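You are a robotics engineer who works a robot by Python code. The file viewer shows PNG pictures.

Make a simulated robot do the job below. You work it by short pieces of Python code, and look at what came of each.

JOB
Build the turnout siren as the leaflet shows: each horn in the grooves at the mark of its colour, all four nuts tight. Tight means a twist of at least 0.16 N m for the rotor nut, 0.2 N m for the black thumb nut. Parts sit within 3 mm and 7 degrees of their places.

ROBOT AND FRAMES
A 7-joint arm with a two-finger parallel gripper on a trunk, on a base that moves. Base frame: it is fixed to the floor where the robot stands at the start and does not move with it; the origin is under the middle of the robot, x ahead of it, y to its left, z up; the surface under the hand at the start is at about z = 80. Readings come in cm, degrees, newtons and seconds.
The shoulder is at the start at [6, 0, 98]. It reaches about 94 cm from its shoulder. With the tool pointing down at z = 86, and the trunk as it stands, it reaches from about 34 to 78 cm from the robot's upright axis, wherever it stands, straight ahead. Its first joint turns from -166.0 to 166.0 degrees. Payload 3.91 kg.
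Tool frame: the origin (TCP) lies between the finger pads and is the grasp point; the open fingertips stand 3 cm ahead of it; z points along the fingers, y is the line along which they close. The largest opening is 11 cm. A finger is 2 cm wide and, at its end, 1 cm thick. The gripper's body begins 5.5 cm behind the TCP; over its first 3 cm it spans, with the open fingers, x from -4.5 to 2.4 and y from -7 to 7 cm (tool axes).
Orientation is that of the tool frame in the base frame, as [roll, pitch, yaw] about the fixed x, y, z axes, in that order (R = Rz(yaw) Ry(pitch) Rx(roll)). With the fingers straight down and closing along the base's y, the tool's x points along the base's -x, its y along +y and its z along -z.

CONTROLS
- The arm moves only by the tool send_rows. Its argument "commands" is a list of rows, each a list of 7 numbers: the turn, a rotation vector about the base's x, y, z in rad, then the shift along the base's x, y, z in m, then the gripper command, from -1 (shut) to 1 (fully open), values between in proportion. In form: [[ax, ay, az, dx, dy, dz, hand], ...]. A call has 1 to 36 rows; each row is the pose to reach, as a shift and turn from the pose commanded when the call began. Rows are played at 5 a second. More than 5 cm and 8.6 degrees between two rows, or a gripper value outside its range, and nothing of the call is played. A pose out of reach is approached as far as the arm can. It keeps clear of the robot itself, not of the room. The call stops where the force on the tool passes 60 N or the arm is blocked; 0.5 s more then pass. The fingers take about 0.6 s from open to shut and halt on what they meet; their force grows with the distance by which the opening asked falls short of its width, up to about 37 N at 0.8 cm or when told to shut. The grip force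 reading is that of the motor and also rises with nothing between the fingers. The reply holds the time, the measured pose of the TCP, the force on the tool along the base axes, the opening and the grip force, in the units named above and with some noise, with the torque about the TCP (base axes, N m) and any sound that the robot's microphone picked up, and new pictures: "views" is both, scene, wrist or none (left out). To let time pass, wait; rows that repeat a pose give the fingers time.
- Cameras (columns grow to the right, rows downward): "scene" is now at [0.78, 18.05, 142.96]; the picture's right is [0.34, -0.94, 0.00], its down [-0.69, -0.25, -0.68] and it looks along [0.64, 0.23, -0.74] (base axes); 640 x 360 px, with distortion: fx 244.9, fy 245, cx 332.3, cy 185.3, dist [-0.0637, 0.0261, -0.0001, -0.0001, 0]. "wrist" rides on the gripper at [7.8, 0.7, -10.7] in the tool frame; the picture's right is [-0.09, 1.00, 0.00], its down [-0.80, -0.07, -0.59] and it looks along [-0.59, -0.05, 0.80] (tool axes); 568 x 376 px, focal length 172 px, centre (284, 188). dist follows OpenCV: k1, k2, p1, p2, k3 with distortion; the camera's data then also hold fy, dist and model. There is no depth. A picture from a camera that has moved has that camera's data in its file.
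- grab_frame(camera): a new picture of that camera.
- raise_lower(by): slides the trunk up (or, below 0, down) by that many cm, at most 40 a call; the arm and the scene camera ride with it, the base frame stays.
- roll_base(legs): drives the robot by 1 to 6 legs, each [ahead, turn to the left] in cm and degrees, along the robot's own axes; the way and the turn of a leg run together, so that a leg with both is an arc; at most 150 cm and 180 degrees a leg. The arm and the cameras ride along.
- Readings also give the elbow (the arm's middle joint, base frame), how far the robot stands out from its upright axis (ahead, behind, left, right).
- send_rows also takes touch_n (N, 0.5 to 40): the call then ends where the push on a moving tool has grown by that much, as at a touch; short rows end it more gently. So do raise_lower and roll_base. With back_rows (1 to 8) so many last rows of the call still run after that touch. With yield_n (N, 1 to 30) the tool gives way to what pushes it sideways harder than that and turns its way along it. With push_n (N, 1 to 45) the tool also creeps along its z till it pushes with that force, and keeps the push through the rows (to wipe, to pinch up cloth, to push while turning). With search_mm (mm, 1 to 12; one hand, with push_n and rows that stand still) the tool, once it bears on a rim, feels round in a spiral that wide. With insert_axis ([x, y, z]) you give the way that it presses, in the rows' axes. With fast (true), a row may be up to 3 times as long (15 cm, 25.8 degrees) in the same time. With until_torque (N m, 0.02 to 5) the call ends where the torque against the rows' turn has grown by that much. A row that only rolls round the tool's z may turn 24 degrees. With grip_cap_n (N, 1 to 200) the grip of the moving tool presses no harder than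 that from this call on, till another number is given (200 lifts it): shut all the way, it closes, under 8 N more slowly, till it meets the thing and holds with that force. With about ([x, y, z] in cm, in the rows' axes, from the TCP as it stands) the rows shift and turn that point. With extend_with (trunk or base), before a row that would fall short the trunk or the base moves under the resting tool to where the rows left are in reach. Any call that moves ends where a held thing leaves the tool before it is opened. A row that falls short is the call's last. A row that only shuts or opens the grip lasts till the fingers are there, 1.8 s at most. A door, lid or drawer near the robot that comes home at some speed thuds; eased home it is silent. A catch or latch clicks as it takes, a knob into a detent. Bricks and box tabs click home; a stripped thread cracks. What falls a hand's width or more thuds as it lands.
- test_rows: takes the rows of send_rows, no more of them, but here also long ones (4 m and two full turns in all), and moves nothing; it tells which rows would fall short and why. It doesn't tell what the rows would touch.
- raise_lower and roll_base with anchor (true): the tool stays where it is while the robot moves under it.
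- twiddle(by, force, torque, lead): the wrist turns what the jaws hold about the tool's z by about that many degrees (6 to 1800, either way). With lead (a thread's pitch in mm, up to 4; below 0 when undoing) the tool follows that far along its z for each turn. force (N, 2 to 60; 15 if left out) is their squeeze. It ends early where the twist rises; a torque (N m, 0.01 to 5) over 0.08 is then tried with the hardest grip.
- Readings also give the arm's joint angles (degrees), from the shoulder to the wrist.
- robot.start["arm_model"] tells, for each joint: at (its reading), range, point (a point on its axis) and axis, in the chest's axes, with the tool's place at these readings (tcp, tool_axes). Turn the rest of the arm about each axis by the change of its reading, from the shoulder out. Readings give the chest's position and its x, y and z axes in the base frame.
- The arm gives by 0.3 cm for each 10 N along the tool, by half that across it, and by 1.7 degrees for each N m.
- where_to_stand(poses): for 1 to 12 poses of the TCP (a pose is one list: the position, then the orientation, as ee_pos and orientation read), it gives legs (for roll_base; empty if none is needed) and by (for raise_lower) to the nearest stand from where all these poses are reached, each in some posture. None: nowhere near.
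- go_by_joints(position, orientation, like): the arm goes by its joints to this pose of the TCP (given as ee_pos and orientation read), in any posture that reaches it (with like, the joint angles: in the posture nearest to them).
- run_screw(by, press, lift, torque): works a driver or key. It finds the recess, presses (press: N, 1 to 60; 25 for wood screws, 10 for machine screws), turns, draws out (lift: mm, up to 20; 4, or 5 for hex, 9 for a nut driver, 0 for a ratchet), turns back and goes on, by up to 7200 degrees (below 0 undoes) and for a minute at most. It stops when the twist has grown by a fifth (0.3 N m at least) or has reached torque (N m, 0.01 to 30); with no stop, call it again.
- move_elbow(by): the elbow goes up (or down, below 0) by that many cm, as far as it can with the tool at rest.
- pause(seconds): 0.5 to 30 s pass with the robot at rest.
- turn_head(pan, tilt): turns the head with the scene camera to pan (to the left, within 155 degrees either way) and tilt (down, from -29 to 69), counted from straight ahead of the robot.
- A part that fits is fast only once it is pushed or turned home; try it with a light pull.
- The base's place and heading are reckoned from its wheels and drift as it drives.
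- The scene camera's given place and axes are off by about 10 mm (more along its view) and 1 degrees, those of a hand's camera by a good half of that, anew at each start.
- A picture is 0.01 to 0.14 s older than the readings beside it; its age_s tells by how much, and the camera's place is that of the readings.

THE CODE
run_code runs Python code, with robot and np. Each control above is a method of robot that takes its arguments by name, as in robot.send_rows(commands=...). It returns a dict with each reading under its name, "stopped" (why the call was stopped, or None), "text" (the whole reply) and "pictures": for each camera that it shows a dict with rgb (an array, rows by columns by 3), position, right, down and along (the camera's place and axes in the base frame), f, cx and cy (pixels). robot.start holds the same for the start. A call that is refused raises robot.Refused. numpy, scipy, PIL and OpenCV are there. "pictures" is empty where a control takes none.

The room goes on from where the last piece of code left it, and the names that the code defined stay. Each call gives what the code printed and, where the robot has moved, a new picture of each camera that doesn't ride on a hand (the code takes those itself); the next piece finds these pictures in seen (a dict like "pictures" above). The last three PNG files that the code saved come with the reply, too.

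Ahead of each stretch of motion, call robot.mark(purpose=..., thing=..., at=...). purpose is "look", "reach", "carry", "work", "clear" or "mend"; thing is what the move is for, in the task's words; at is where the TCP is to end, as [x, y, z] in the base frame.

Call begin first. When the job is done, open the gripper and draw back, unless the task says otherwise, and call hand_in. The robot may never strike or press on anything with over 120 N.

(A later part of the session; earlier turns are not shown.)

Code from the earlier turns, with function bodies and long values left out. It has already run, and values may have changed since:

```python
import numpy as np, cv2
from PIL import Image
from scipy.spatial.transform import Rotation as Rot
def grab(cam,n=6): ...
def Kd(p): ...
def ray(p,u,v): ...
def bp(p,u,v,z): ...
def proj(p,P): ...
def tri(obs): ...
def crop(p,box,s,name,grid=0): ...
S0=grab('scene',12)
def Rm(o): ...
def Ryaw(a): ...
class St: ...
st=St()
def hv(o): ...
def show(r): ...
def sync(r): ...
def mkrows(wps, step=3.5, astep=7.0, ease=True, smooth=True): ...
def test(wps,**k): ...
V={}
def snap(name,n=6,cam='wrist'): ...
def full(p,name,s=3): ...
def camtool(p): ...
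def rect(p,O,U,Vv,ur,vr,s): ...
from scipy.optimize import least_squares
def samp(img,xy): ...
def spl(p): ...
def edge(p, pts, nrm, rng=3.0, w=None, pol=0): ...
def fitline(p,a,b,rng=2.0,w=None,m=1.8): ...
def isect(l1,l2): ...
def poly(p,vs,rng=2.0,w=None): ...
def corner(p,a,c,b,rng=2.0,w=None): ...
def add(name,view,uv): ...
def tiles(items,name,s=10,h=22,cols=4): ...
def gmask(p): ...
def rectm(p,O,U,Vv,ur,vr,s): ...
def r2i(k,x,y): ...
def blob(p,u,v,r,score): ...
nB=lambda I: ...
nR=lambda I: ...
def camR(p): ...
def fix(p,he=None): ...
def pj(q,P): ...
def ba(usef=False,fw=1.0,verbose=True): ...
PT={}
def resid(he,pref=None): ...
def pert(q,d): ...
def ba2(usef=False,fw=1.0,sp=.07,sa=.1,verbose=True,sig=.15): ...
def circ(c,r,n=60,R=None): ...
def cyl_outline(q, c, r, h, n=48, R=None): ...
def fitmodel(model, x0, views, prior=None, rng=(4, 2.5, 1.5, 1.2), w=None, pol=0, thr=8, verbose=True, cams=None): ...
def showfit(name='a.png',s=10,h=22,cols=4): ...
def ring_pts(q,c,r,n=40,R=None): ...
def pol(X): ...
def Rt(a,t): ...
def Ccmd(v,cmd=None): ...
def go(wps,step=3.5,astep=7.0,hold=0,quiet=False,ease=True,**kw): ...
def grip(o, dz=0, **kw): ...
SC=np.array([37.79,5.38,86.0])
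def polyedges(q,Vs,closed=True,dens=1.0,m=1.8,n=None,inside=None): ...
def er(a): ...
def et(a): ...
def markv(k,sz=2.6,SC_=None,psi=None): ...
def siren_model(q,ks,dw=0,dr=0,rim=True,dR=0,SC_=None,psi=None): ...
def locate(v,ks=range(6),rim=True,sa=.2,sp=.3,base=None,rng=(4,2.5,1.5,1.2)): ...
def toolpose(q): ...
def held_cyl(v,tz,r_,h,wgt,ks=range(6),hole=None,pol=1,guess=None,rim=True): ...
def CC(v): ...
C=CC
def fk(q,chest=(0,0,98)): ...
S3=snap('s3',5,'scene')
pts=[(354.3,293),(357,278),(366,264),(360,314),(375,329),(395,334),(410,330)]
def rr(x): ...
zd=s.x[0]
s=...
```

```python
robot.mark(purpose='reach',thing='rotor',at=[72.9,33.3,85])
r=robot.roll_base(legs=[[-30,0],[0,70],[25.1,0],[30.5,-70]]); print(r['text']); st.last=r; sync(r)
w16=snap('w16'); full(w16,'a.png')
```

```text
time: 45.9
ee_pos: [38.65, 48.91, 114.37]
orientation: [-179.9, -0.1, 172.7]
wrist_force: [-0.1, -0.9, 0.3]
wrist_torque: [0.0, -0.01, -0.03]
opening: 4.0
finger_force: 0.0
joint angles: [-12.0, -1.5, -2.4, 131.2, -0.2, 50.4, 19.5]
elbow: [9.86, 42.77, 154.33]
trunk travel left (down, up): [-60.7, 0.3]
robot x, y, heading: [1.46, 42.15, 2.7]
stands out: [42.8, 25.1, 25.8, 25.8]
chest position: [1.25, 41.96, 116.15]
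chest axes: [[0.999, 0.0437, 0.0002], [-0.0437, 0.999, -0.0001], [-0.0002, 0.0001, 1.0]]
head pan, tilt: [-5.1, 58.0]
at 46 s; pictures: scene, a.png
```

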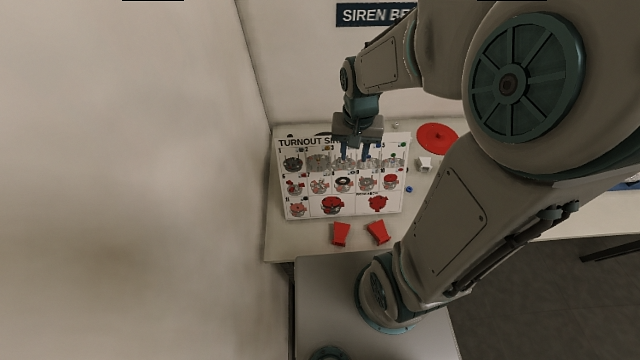

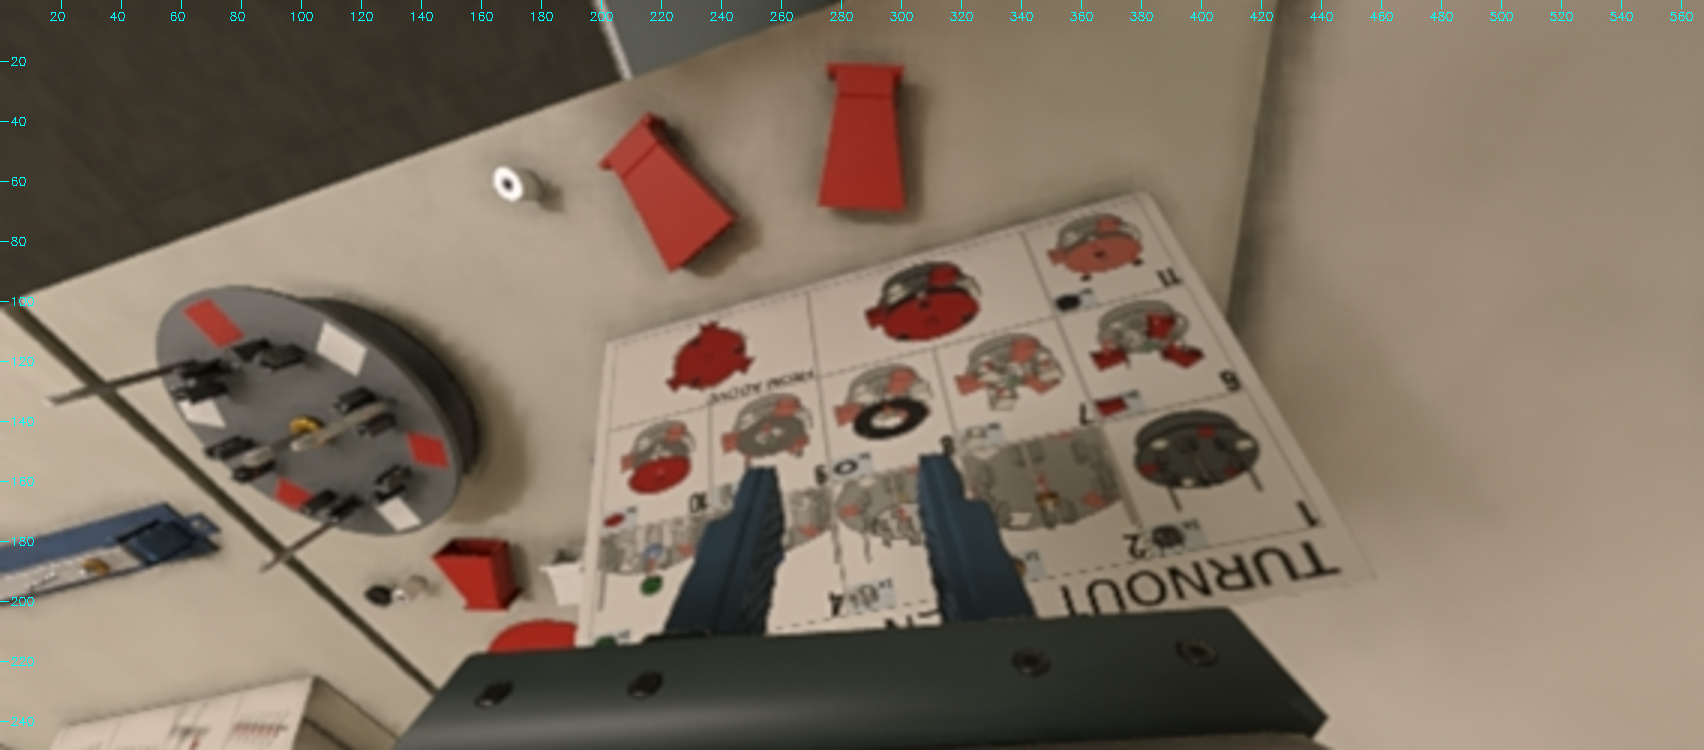

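```python
class Odo: pass
od=Odo(); od.R=Rot.identity(); od.t=np.zeros(3)     # map = od.R*odo + od.t
def rd(r): return od.R.apply(r['ee_pos'])+od.t, od.R*Rm(r['orientation'])
def sync(r): st.p,st.R=rd(r)
def toodo(p): return od.R.inv().apply(np.array(p,float)-od.t)
def mark(purpose,thing,at): robot.mark(purpose=purpose,thing=thing,at=[float(x) for x in toodo(at).round(1)])
def conv(rows): return [[float(x) for x in np.r_[od.R.inv().apply(r[:3]),od.R.inv().apply(r[3:6]),r[6]]] for r in rows]
def report(r):
    show(r); p,R=rd(r); print('    cmd',st.p.round(2),'err',(p-st.p).round(2),np.degrees((R*st.R.inv()).as_rotvec()).round(2),'chest',r['chest position'])
def play(rows,poses,quiet=False,**kw):
    assert len(rows)<=36,len(rows)
    p0,R0=st.p.copy(),st.R
    r=robot.send_rows(commands=conv(rows),**kw); st.last=r; st.open=poses[-1][2]
    if any(k in kw for k in('push_n','yield_n','search_mm','about')): sync(r)
    elif r['stopped']:
        if "row's line" in r['stopped']:
            L=[(p0,R0)]+[(a,b) for a,b,_ in poses]; e,Re=rd(r); best=None
            for (a,Ra),(b,Rb) in zip(L[:-1],L[1:]):
                for t in np.linspace(0,1,21):
                    p=a+(b-a)*t; R=Rot.from_rotvec((Rb*Ra.inv()).as_rotvec()*t)*Ra; d=np.linalg.norm(p-e)**2+(np.degrees((R*Re.inv()).magnitude())*.3)**2
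                    if best is None or d<best[0]: best=(d,p,R)
            st.p,st.R=best[1],best[2]
        else: sync(r)
    else: st.p,st.R=poses[-1][0],poses[-1][1]
    if not quiet: report(r)
    return r
def go(wps,step=3.5,astep=7.0,hold=0,quiet=False,ease=True,first=None,**kw):
    if first is not None: st.open=first
    rows,poses=mkrows(wps,step,astep,ease)
    if first is not None: rows=[[0,0,0,0,0,0,hv(first)]]*2+rows; poses=[(st.p,st.R,first)]*2+poses
    rows+=[rows[-1]]*hold; poses+=[poses[-1]]*hold
    return play(rows,poses,quiet,**kw)
def test(wps,**k):
    rows,poses=mkrows(wps,**k); r=robot.test_rows(commands=conv(rows)); print(len(rows),r['text']); return r
def reframe(dx,dy,dyaw,about):
    # move the map pose of the robot by a turn about a point and a shift
    R=Rot.from_euler('z',dyaw,degrees=True); c=np.r_[about[:2],0]; t=c-R.apply(c)+[dx,dy,0]
    od.R=R*od.R; od.t=R.apply(od.t)+t; st.p=R.apply(st.p)+t; st.R=R*st.R
    return R,t
w16['cmd']=(st.p.copy(),st.R)
kn=[(PT['BmL'],corner(w16,(233,57),(245.3,72.3),(228,86))),(PT['AmL'],corner(w16,(299.5,45),(301.5,68.7),(280,68.3))),(np.array([37.44,28.04,80.55]),np.array([202,113.5])),(SC+8.13*er(185.2),np.array([70.5,107])),(SC+8.13*er(65.2),np.array([142,149.3])),(SC+8.13*er(125.2),np.array([113.5,115]))]
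q0=Ccmd('w16')
s=least_squares(lambda x:np.concatenate([pj(pert(q0,[0,0,x[2],x[0],x[1],0]),P)[0]-uv for P,uv in kn]),[0,0,0]); print(s.x,s.fun.round(1))
q1=pert(q0,[0,0,s.x[2],s.x[0],s.x[1],0]); q=locate('w16',ks=[0,1,2,3],base=q1,sa=.3,sp=.5); showfit('a.png',7,60,1)
print([(pj(q,P)[0]-uv).round(1) for P,uv in kn]); p_,R_=toolpose(q); print(p_-st.p,np.degrees((R_*st.R.inv()).as_rotvec()))
```

```text
[ 0.23337319 -0.79949036 -0.26816881] [-1.6  1.   0.3 -0.2 -0.3 -0.4  0.5 -0.9  0.7 -0.4  0.5  0.1]
fit [ 0.098  0.132 -0.209  0.061  0.32   0.151  0.084 -0.005 -0.014] 
  sd [0.102 0.098 0.091 0.119 0.071 0.11  0.021 0.018 0.016] n 178 med 0.08
[array([-3.2,  1.9]), array([-1.6,  0.4]), array([-1.3,  0.4]), array([0.2, 0.4]), array([0.1, 0.4]), array([-0.1,  1.2])]
[ 0.25507122 -0.52060597  0.13184591] [ 0.09756887  0.13271252 -0.47747016]
at 46 s; pictures: a.png
```

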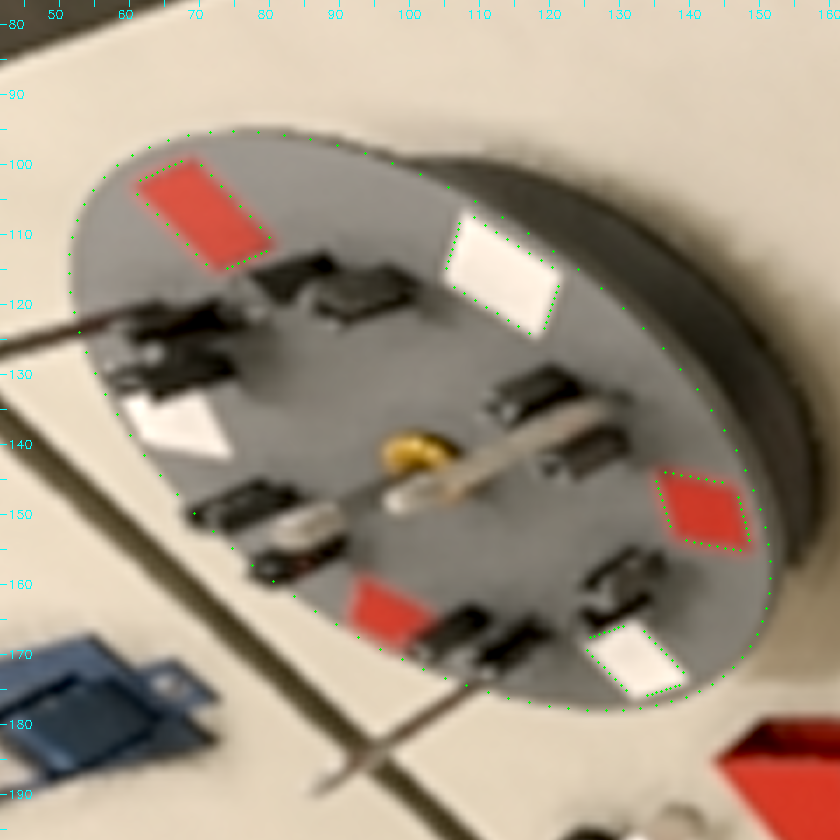

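```python
yaw=np.degrees((st.R*Ryaw(0).inv()).as_rotvec()[2]); st.R=Ryaw(yaw); st.p[2]=114.2
reframe(0.25,-0.55,-0.4,st.p); print(st.p,yaw)
mark('reach','rotor',[72.9,33.3,85])
test([([66,42,113],Ryaw(-8),3.6),([72.9,33.3,100],None),([72.9,33.3,85],None)])
r=go([([66,42,113],Ryaw(-8),3.6)])
w17=snap('w17'); full(w17,'a.png')
```

```text
[ 38.9   48.36 114.2 ] -7.299909025353793
19 every row is in reach
t 48.2 stop: None | pos [65.63, 42.82, 113.11] ori [-179.8, 0.0, 172.6] F [-0.5, 0.3, 0.4] T [0.01, 0.02, 0.0] open 3.59 ff 0.0 q [-1.6, 35.4, -5.6, 79.9, 3.5, 64.9, 5.4]
    ["joints allow a turn about the tool's z of: [200.0, -210.0]"]
    cmd [ 66.  42. 113.] err [-0.16  0.08  0.11] [-0.2   0.03  0.2 ] chest [1.27, 41.96, 116.15]
at 48 s; pictures: scene, a.png
```

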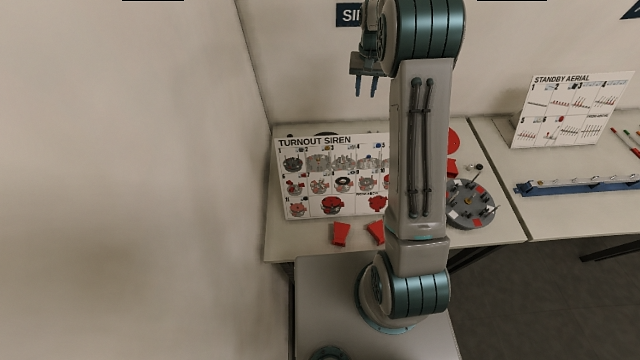

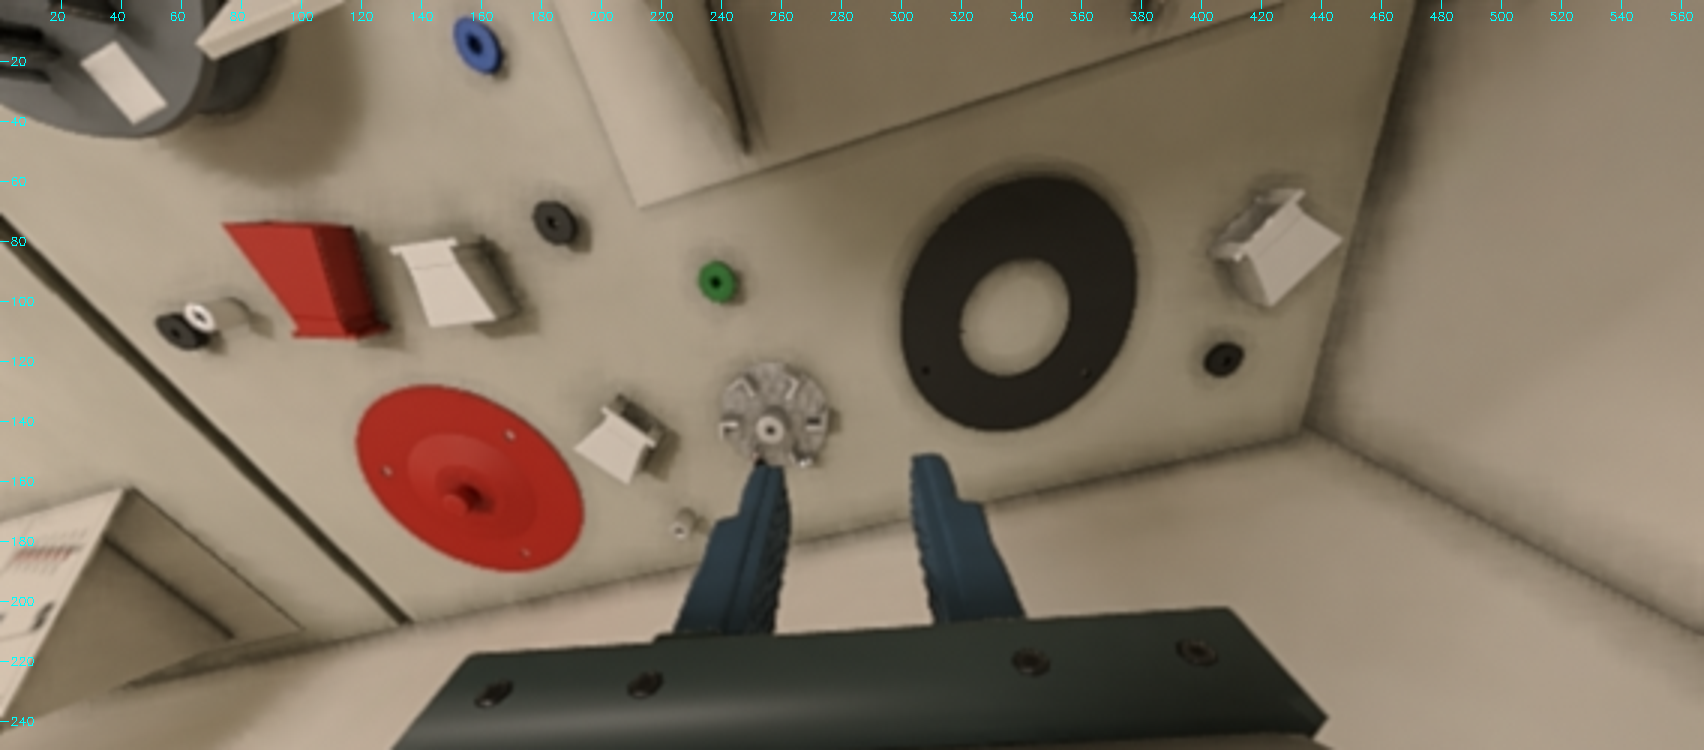

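```python
q=C('w17')
for nm,u,v,z in [('hub',256,142.5,83.3),('green',238,93.5,81),('black1',184,73.5,81),('whiteC',426,83,82.5),('black3',407,119,80.8),('sp3',226,176.3,82.5),('corner',434,142,80),('walledge',300,175,80),('leftedge',460,40,80),('cap knob',151,167,84)]: print(nm,bp(q,u,v,z).round(2))
r=go([([72.3,34,100],Ryaw(-8)),([72.9,33.3,90],None)])
w18=snap('w18'); full(w18,'a.png'); tiles([(w18,(283,145),[])],'b.png',9,55)
```

```text
hub [73.05 33.65 83.3 ]
green [62.27 32.71 81.  ]
black1 [56.37 23.17 81.  ]
whiteC [68.82 71.68 82.5 ]
black3 [76.28 70.29 80.8 ]
sp3 [81.   22.02 82.5 ]
corner [84.44 78.95 80.  ]
walledge [86.79 42.54 80.  ]
leftedge [63.11 77.97 80.  ]
cap knob [73.15  4.77 84.  ]
t 50.5 stop: None | pos [72.75, 34.1, 90.24] ori [-179.8, 0.1, 172.6] F [0.1, 0.4, -0.2] T [0.0, 0.01, 0.0] open 3.59 ff 0.0 q [7.2, 64.6, -4.4, 63.2, 5.0, 52.3, -2.3]
    ["joints allow a turn about the tool's z of: [200.0, -200.0]"]
    cmd [72.9 33.3 90. ] err [-0.    0.01  0.24] [-0.21 -0.07  0.2 ] chest [1.28, 41.96, 116.15]
at 50 s; pictures: scene, a.png, b.png
```

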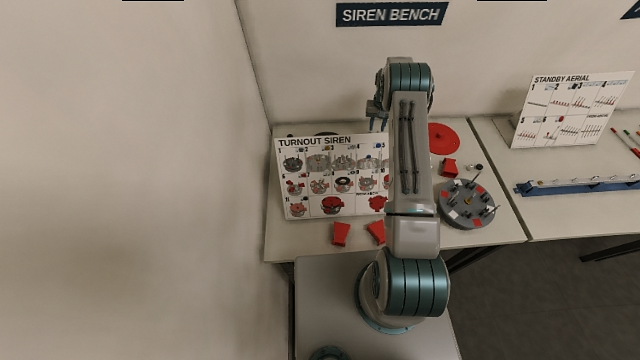

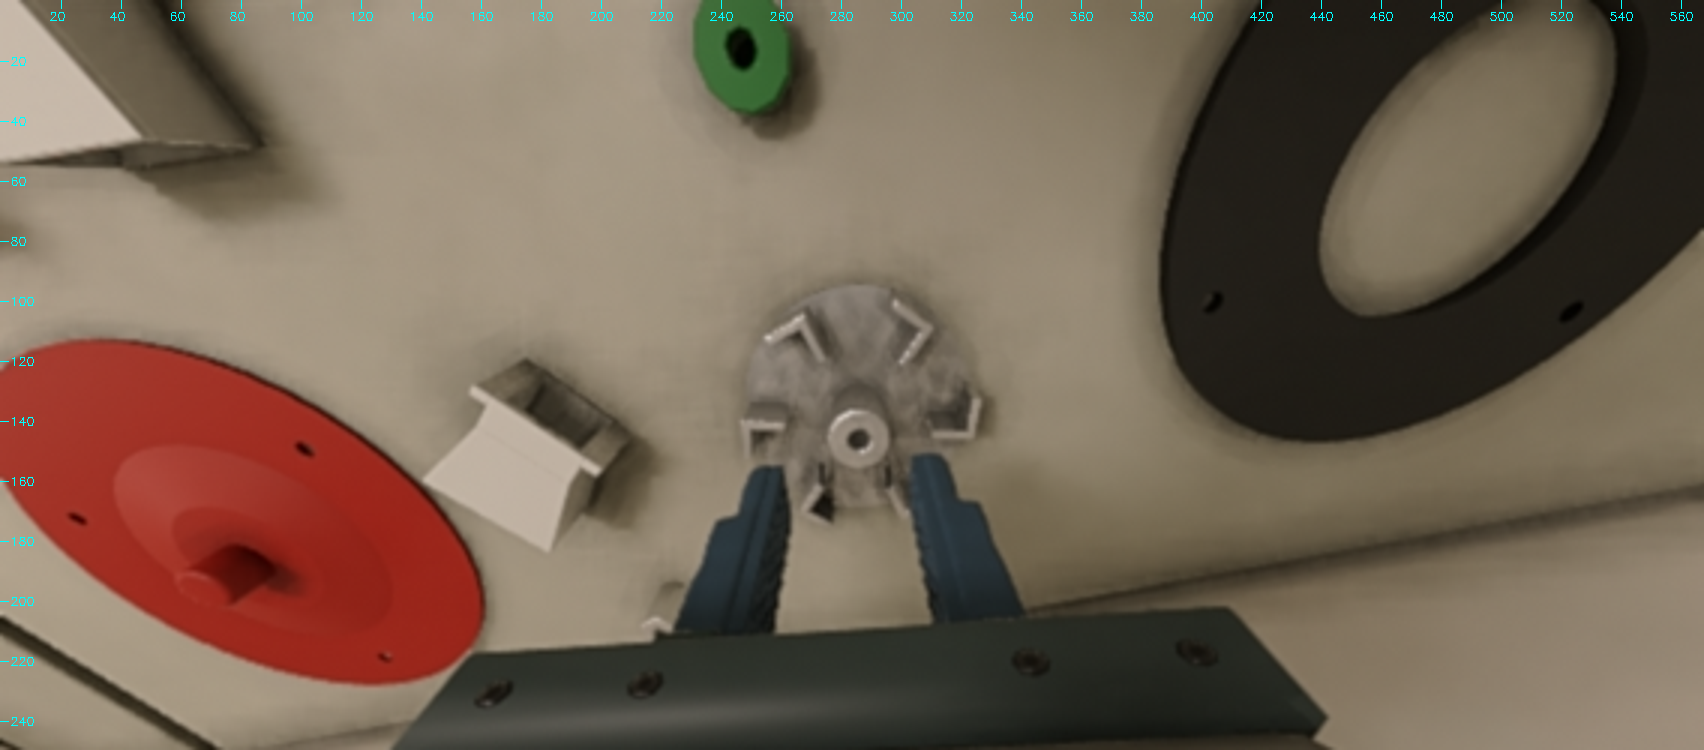

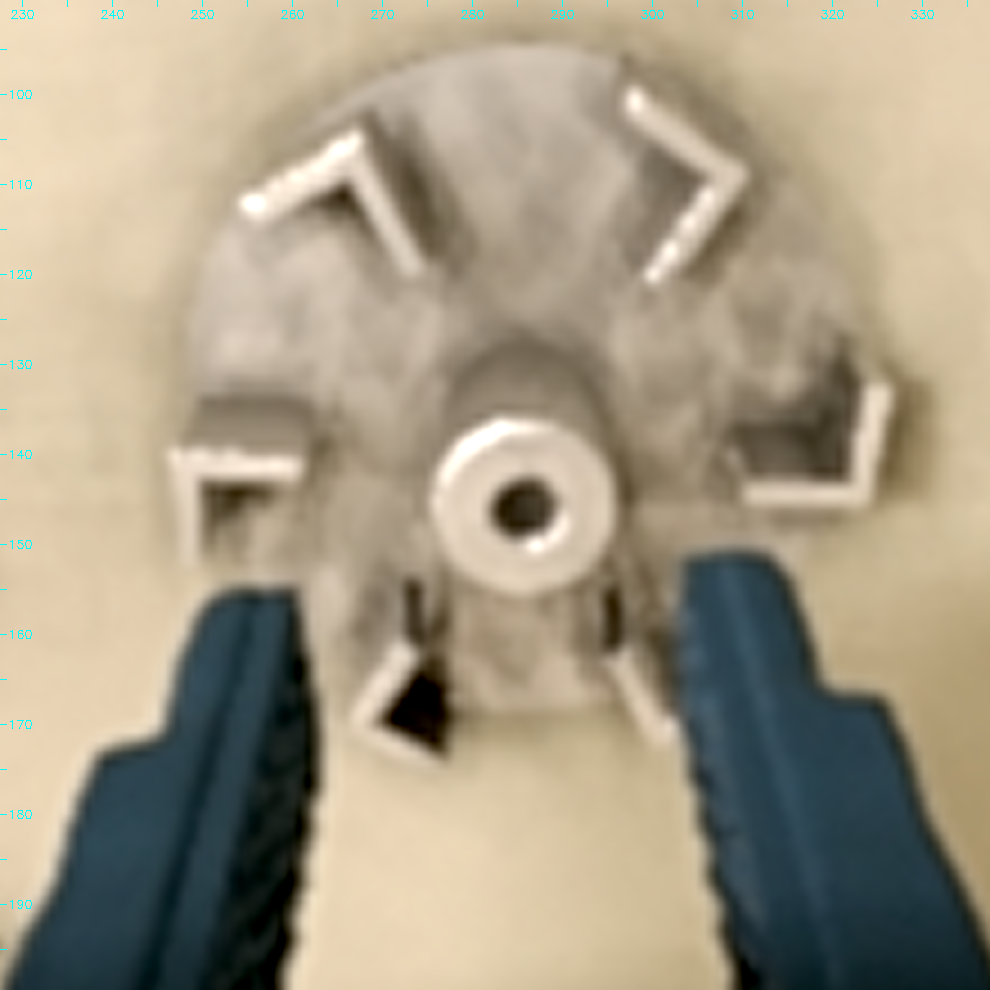

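```python
for v in('w17','w18'): V[v]['mask']=np.zeros((376,568),np.uint8)
xh=fitmodel(lambda x,q,v:[ring_pts(q,x[:3],x[3],30)+([1/3]*3,-1),ring_pts(q,x[:3],x[4],16)+([1/3]*3,1)],[73.05,33.55,83.3,1.2,.42],['w17','w18'],prior=[1,1,.5,.3,.1],rng=(3,2,1.2)); showfit('b.png',12,25)
q=C('w18')
for uv in [(286,94.3),(248,127),(285,168.3)]: d=bp(q,*uv,80.3); print('rim',np.hypot(*(d-xh[:3])[:2]).round(2))
d=bp(q,286,127.5,80.3); print('hub foot',(d-xh[:3]).round(2))
for zz in(82.5,83):
  for uv in [(261.5,141.5),(310,144.5),(274,120),(299.5,121),(273.5,161.5),(296,162),(247,140.5),(324,145)]:
    d=bp(q,*uv,zz)-xh[:3]; print((np.hypot(*d[:2]).round(2),np.degrees(np.arctan2(d[1],d[0])).round()),end=' ')
  print()
print(tri([(C('w18'),247,140.5),(C('w17'),239.7,140)]))
```

```text
fit [73.156 33.598 82.814  1.13   0.393] 
  sd [0.063 0.016 0.153 0.012 0.01 ] n 85 med 0.17
rim 4.75
rim 4.62
rim 4.26
hub foot [-1.23  0.33 -2.51]
(np.float64(2.71), np.float64(-111.0)) (np.float64(2.73), np.float64(79.0)) (np.float64(2.97), np.float64(-168.0)) (np.float64(2.97), np.float64(139.0)) (np.float64(2.51), np.float64(-48.0)) (np.float64(2.47), np.float64(18.0)) (np.float64(4.3), np.float64(-110.0)) (np.float64(4.31), np.float64(77.0)) 
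(np.float64(2.69), np.float64(-116.0)) (np.float64(2.66), np.float64(83.0)) (np.float64(3.08), np.float64(-170.0)) (np.float64(3.07), np.float64(141.0)) (np.float64(2.28), np.float64(-51.0)) (np.float64(2.22), np.float64(20.0)) (np.float64(4.23), np.float64(-112.0)) (np.float64(4.19), np.float64(80.0)) 
(array([73.26812279, 28.14976847, 77.8299337 ]), [array([-0. ,  0.2]), array([ 0. , -0.1])])
at 50 s; pictures: b.png
```

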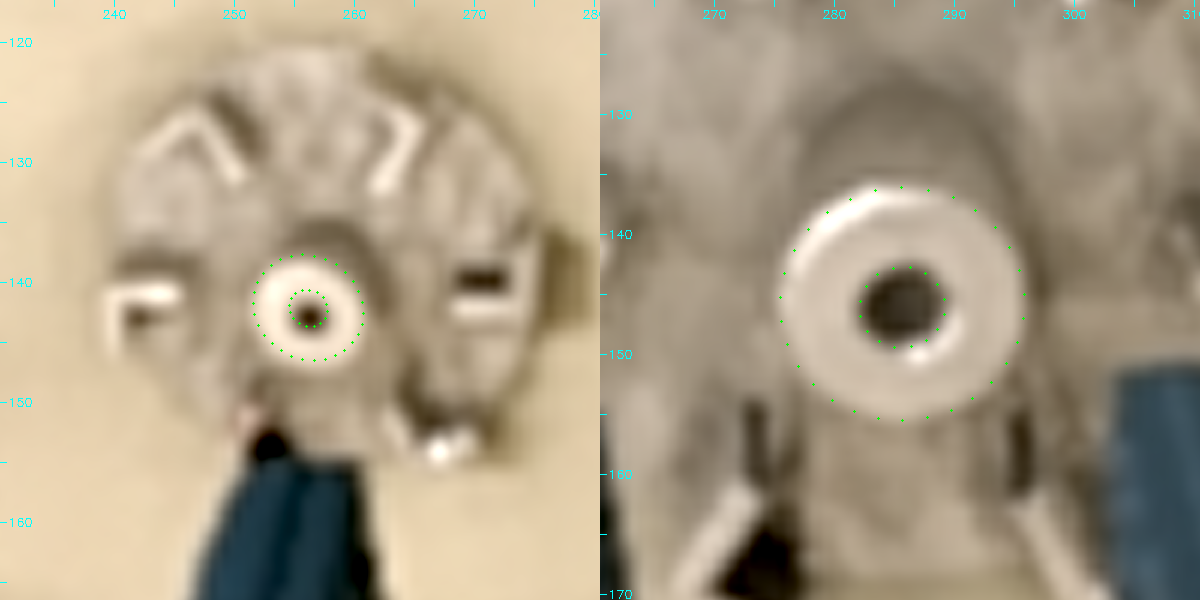

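```python
xr=fitmodel(lambda x,q,v:[ring_pts(q,[x[0],x[1],80.3],x[2],80),ring_pts(q,[x[0],x[1],x[3]],x[4],30)+([1/3]*3,-1),ring_pts(q,[x[0],x[1],x[3]],x[5],16)+([1/3]*3,1)],[72.92,33.62,4.5,83.4,1.1,.4],['w18'],prior=[.3,.3,.3,.5,.3,.1],rng=(2,1.5,1.2),thr=4); showfit('a.png',9,45)
mark('reach','rotor',[xr[0],xr[1],84.9])
r=go([([xr[0],xr[1],87.0],Ryaw(12),3.3)],step=2,astep=7)
r=go([([xr[0],xr[1],84.9],)],step=0.5,touch_n=5,ease=False)
snap('w19'); tiles([(V['w19'],(283,170),[])],'b.png',8,60)
```

```text
fit [72.96  33.641  4.519 83.263  1.102  0.383] 
  sd [0.013 0.008 0.011 0.036 0.007 0.01 ] n 90 med 0.13
t 51.7 stop: None | pos [72.85, 34.41, 87.27] ori [-179.9, 0.1, -167.6] F [-0.8, -0.3, 0.1] T [-0.01, -0.03, -0.02] open 3.38 ff 0.1 q [9.2, 67.7, -0.1, 61.8, 0.1, 50.5, -19.3]
    ["joints allow a turn about the tool's z of: [220.0, -180.0]"]
    cmd [72.96 33.64 87.  ] err [ 0.04 -0.02  0.27] [-0.08 -0.12 -0.  ] chest [1.27, 41.96, 116.15]
t 53.2 stop: None | pos [72.82, 34.36, 85.09] ori [-179.9, 0.1, -167.7] F [-0.2, 0.1, -0.2] T [0.01, 0.01, 0.0] open 3.38 ff 0.0 q [9.3, 70.2, -0.1, 60.5, 0.2, 49.3, -19.3]
    ["joints allow a turn about the tool's z of: [220.0, -180.0]"]
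    cmd [72.96 33.64 84.9 ] err [ 0.01 -0.07  0.19] [-0.08 -0.12 -0.1 ] chest [1.27, 41.96, 116.15]
at 53 s; pictures: scene, a.png, b.png
```

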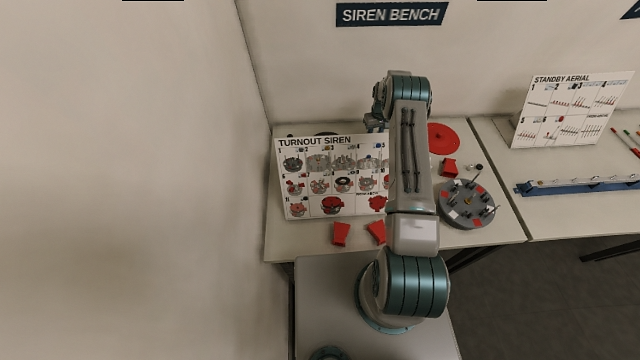

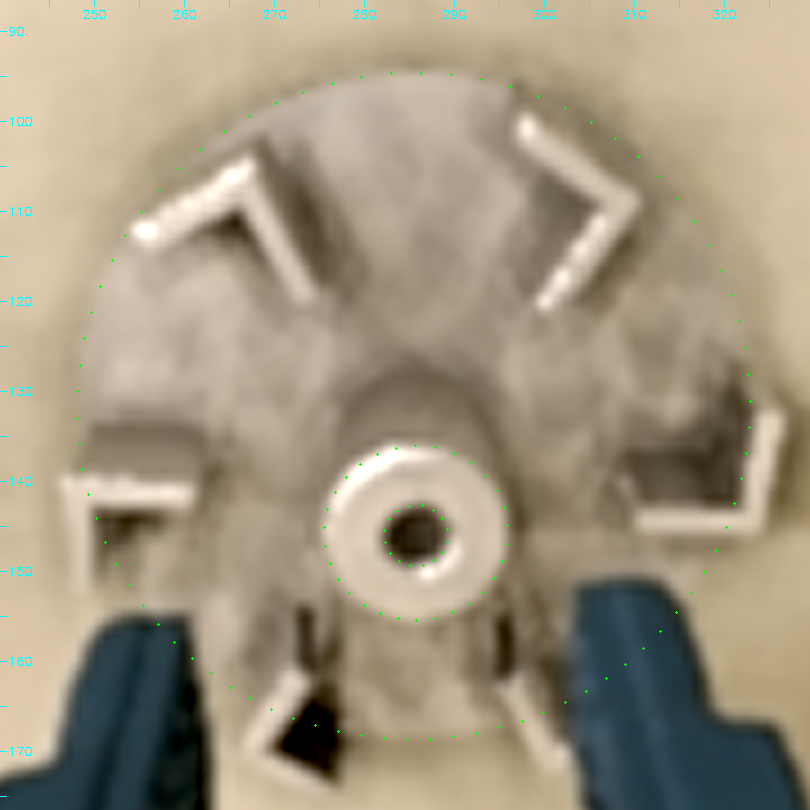

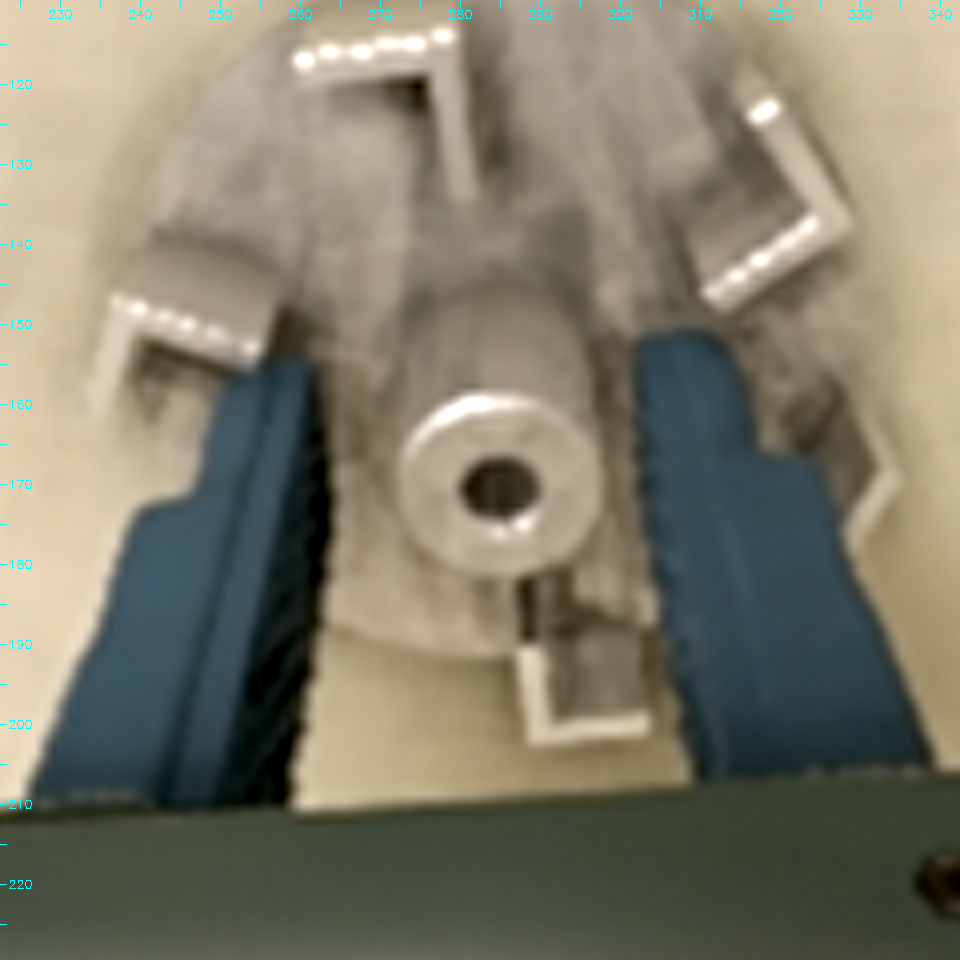

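```python
def grip(o,**kw):
    r=robot.send_rows(commands=[[0,0,0,0,0,0,hv(o)]],**kw); st.last=r; st.open=o; report(r); return r
def shoulder():
    r=st.last; return od.R.apply(np.array(r['chest position'])+6*np.array(r['chest axes'][0]))+od.t
LO=np.array([37.45,28.3,80.3]);LU=np.array([0,1.,0]);LV=np.array([15.05,0,26.0]);LH=np.linalg.norm(LV);LV=LV/LH
def dleaf(P):
    D=P-LO; u=np.clip(D@LU,0,41.3); v=np.clip(D@LV,0,LH); return np.linalg.norm(D-u[:,None]*LU-v[:,None]*LV,axis=1)
def armpts(p,R,S=None):
    S=shoulder() if S is None else S; W=p-R.apply([0,0,20.5]); d=W-S; D=np.linalg.norm(d); e1=d/D; up=np.array([0,0,1.])-e1*e1[2]; up/=np.linalg.norm(up)
    Dc=min(D,73.39); a=(38.2**2-35.2**2+Dc**2)/(2*Dc); E=S+e1*a+up*np.sqrt(max(38.2**2-a*a,0))
    f=(E-W)/np.linalg.norm(E-W); n=up-f*(up@f); n/=np.linalg.norm(n); E2=E+3.75*n
    t=np.linspace(0,1,18)[:,None]
    return D,dict(fore=(W+(E2-W)*t,4.2+1.2*t[:,0]),elbow=(E[None],np.array([7.])),upper=(S+(E-S)*t,6.5+0*t[:,0]),neck=(W+(p-R.apply([0,0,12])-W)*t,4.6+0*t[:,0]))
HB=np.array([[x,y,z] for x in(-4.5,-1,2.4) for y in(-7.2,-3.5,0,3.5,7.2) for z in(-5.5,-8.5)]+[[x,y,z] for x in(-4.5,0,3) for y in(-8,-4,0,4,8) for z in(-8.5,-12.5)]+[[x,y,z] for x in(5.5,10) for y in(-2,3) for z in(-9,-13.5)]+[[0,y,3] for y in(-3,0,3)])
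def clear(wps,S=None,**k):
    rows,poses=mkrows(wps,**k); best={}; Ds=[]
    for p,R,o in poses:
        D,A=armpts(p,R,S); Ds.append(D); A['hand']=(p+R.apply(HB),np.zeros(len(HB)))
        for nm,(P,rad) in A.items():
            for ob,dd in(('leaflet',dleaf(P)),('leftwall',78.0-P[:,1]),('backwall',86-P[:,0])):
                m=(dd-rad).min()
                if m<best.get(ob,(99,))[0]: best[ob]=(round(float(m),1),nm,p.round(0).tolist())
    print(len(rows),'rows; reach',round(min(Ds),1),round(max(Ds),1),best)
r=grip(0,grip_cap_n=25)
snap('w20'); tiles([(V['w20'],(283,170),[])],'b.png',8,60)
wp=[(st.p+[0,0,4],),([68,24,98],Ryaw(-5)),([48,9,102],Ryaw(-22)),([SC[0]+1,SC[1],101],Ryaw(-25)),([SC[0],SC[1],98.5],)]
clear(wp); test(wp); print(shoulder())
```

```text
t 54.1 stop: None | pos [72.84, 34.37, 85.08] ori [-179.9, 0.1, -167.7] F [-0.3, 0.1, -0.4] T [0.03, 0.01, -0.01] open 2.17 ff 21.3 q [9.3, 70.2, -0.2, 60.4, 0.2, 49.4, -19.3]
    ['mean force: [0.01, 0.21, 0.28]', "joints allow a turn about the tool's z of: [220.0, -180.0]"]
    cmd [72.96 33.64 84.9 ] err [ 0.03 -0.06  0.18] [-0.08 -0.12 -0.1 ] chest [1.27, 41.96, 116.15]
18 rows; reach 47.5 66.6 {'leaflet': (4.0, 'hand', [65.0, 22.0, 99.0]), 'leftwall': (29.6, 'upper', [73.0, 34.0, 87.0]), 'backwall': (7.0, 'hand', [73.0, 34.0, 87.0])}
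18 every row is in reach
[  7.468663    41.88967267 116.1494    ]
at 54 s; pictures: scene, b.png
```

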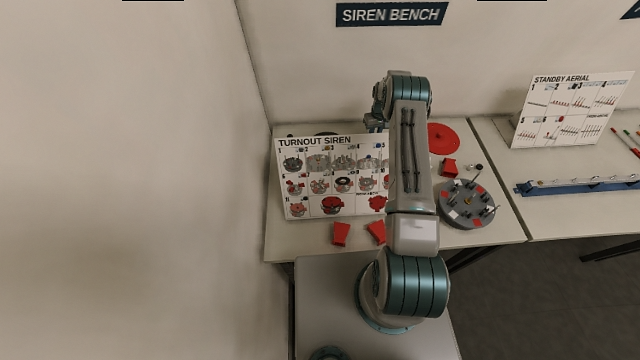

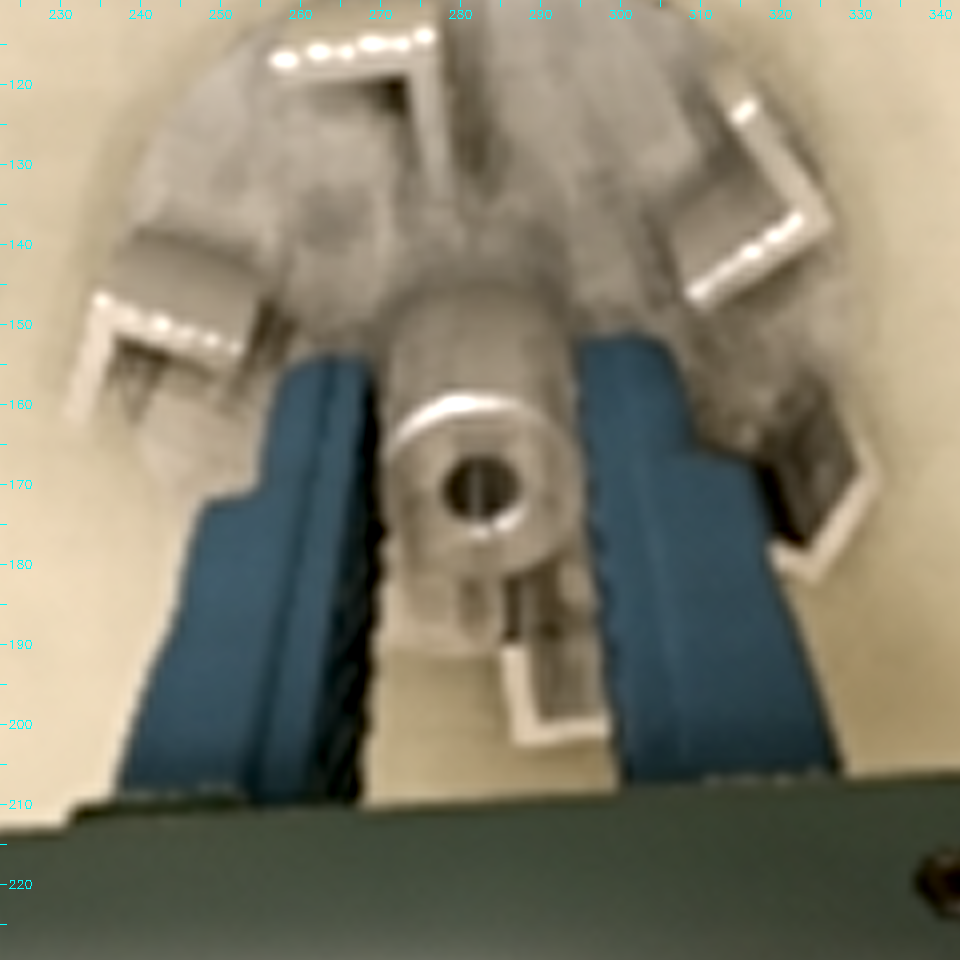

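```python
mark('carry','rotor',[SC[0],SC[1],91.5])
wp=[(st.p+[0,0,4],),([69,20,98],Ryaw(-5)),([48,7.5,102],Ryaw(-22)),([SC[0]+1,SC[1],101],Ryaw(-25)),([SC[0],SC[1],98.0],)]
clear(wp); r=go(wp)
snap('w21'); full(V['w21'],'a.png')
```

```text
18 rows; reach 47.5 66.6 {'leaflet': (7.1, 'hand', [65.0, 17.0, 99.0]), 'leftwall': (29.6, 'upper', [73.0, 34.0, 87.0]), 'backwall': (7.0, 'hand', [73.0, 34.0, 87.0])}
t 58.2 stop: None | pos [37.81, 6.1, 98.29] ori [-180.0, -0.1, 155.6] F [0.1, -0.8, -0.5] T [0.01, -0.01, -0.02] open 2.14 ff 21.5 q [45.8, 34.5, -8.2, 111.4, 8.0, 34.8, -32.3]
    ["joints allow a turn about the tool's z of: [250.0, -200.0]"]
    cmd [37.79  5.38 98.  ] err [-0.03  0.18  0.29] [0.04 0.09 0.2 ] chest [1.26, 41.95, 116.15]
at 58 s; pictures: scene, a.png
```

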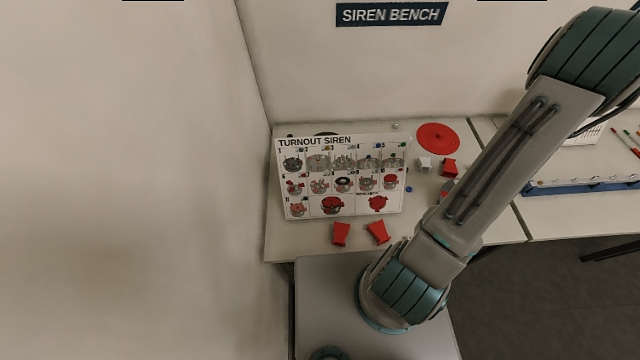

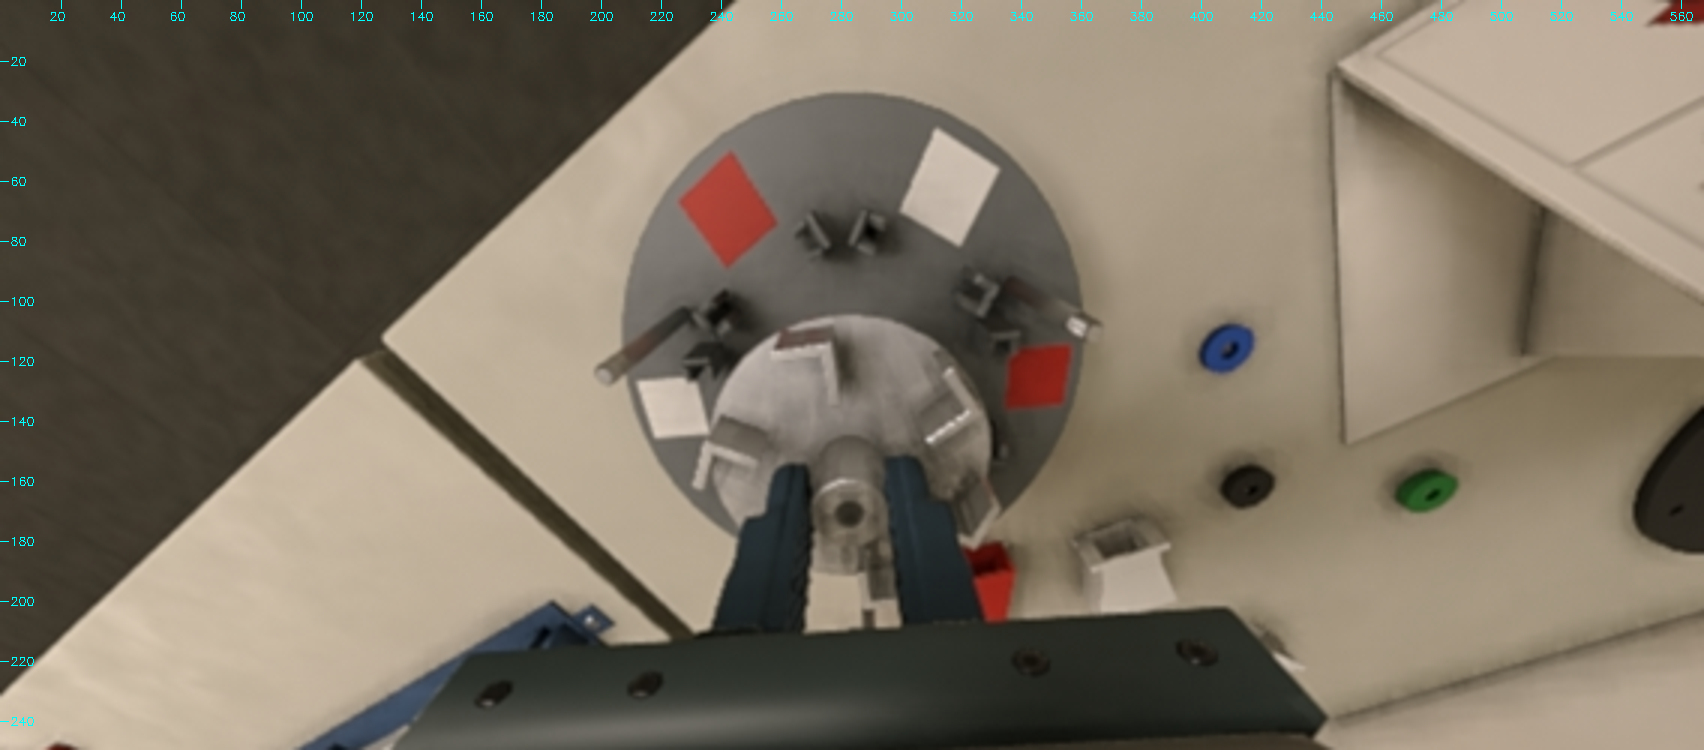

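```python
def mask_with(v,polys=(),circles=(),grip_=True):
    m=gmask(V[v]) if grip_ else np.zeros((376,568),np.uint8)
    for P in polys: cv2.fillPoly(m,[np.array(P).round().astype(np.int32)],1)
    for c in circles: cv2.circle(m,(int(c[0]),int(c[1])),int(c[2]),1,-1)
    V[v]['mask']=m
def loc2(v,**k):
    q=locate(v,**k); p_,R_=toolpose(q); print(v,'tool - cmd',(p_-V[v]['cmd'][0]).round(2),np.degrees((R_*V[v]['cmd'][1].inv()).as_rotvec()).round(2)); return q,p_,R_
mask_with('w21',circles=[(283,151,52)])
q,p_,R_=loc2('w21',ks=[1,2,3,4],rng=(6,4,2.5,1.5,1.2)); showfit('a.png',6,85,1)
zb=p_[2]-V['w21']['cmd'][0][2]; tz=84.9+zb-80.0; print('rotor bottom below TCP',tz)
def fit_rotor(v,q,p_,R_):
    zc=p_[2]-tz; mask_with(v,polys=[[(230,128),(262,128),(262,200),(230,200)],[(308,118),(340,118),(340,200),(308,200)]],grip_=False)
    x=fitmodel(lambda x,q,v:[ring_pts(q,[x[0],x[1],zc+.25],x[2],80)+([1/3]*3,-1),ring_pts(q,[x[3],x[4],zc+x[6]],x[5],16)+([1/3]*3,1)],[p_[0],p_[1],4.5,p_[0],p_[1],.4,3.27],[v],prior=[.5,.5,.03,.5,.5,.05,.01],cams={v:q},rng=(3,2,1.2),thr=5)
    print('disc',(x[:2]-SC[:2]).round(3),'bore top',(x[3:5]-SC[:2]).round(3),'zc',zc); return x
x_=fit_rotor('w21',q,p_,R_); showfit('b.png',8,60)
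for v in('w20',):
    pp,RR=V[v]['cmd']; qq=Ccmd(v,(pp+[0,0,zb],RR)); x_=fit_rotor(v,qq,pp+[0,0,zb],RR); print(RR.inv().apply(np.r_[x_[:2],0]-np.r_[pp[:2],0]),RR.inv().apply(np.r_[x_[3:5],0]-np.r_[pp[:2],0]))
```

```text
fit [ 0.128  0.083  0.1   -0.154 -0.152  0.249  0.047 -0.004 -0.011] 
  sd [0.117 0.135 0.039 0.057 0.051 0.023 0.01  0.01  0.007] n 184 med 0.06
w21 tool - cmd [-0.16 -0.12  0.23] [0.13 0.08 0.1 ]
rotor bottom below TCP 5.131456979291414
fit [37.808  5.193  4.679 37.797  5.2    0.418  3.27 ] 
  sd [0.059 0.028 0.057 0.013 0.012 0.008 0.01 ] n 37 med 0.09
disc [ 0.018 -0.187] bore top [ 0.007 -0.18 ] zc 93.1
fit [73.138 33.828  4.589 73.121 33.682  0.414  3.27 ] 
  sd [0.018 0.052 0.018 0.014 0.011 0.008 0.01 ] n 31 med 0.13
disc [35.348 28.448] bore top [35.331 28.302] zc 80.0
[-0.21219935  0.14526595  0.        ] [-0.16560589  0.00628129  0.        ]
at 58 s; pictures: a.png, b.png
```

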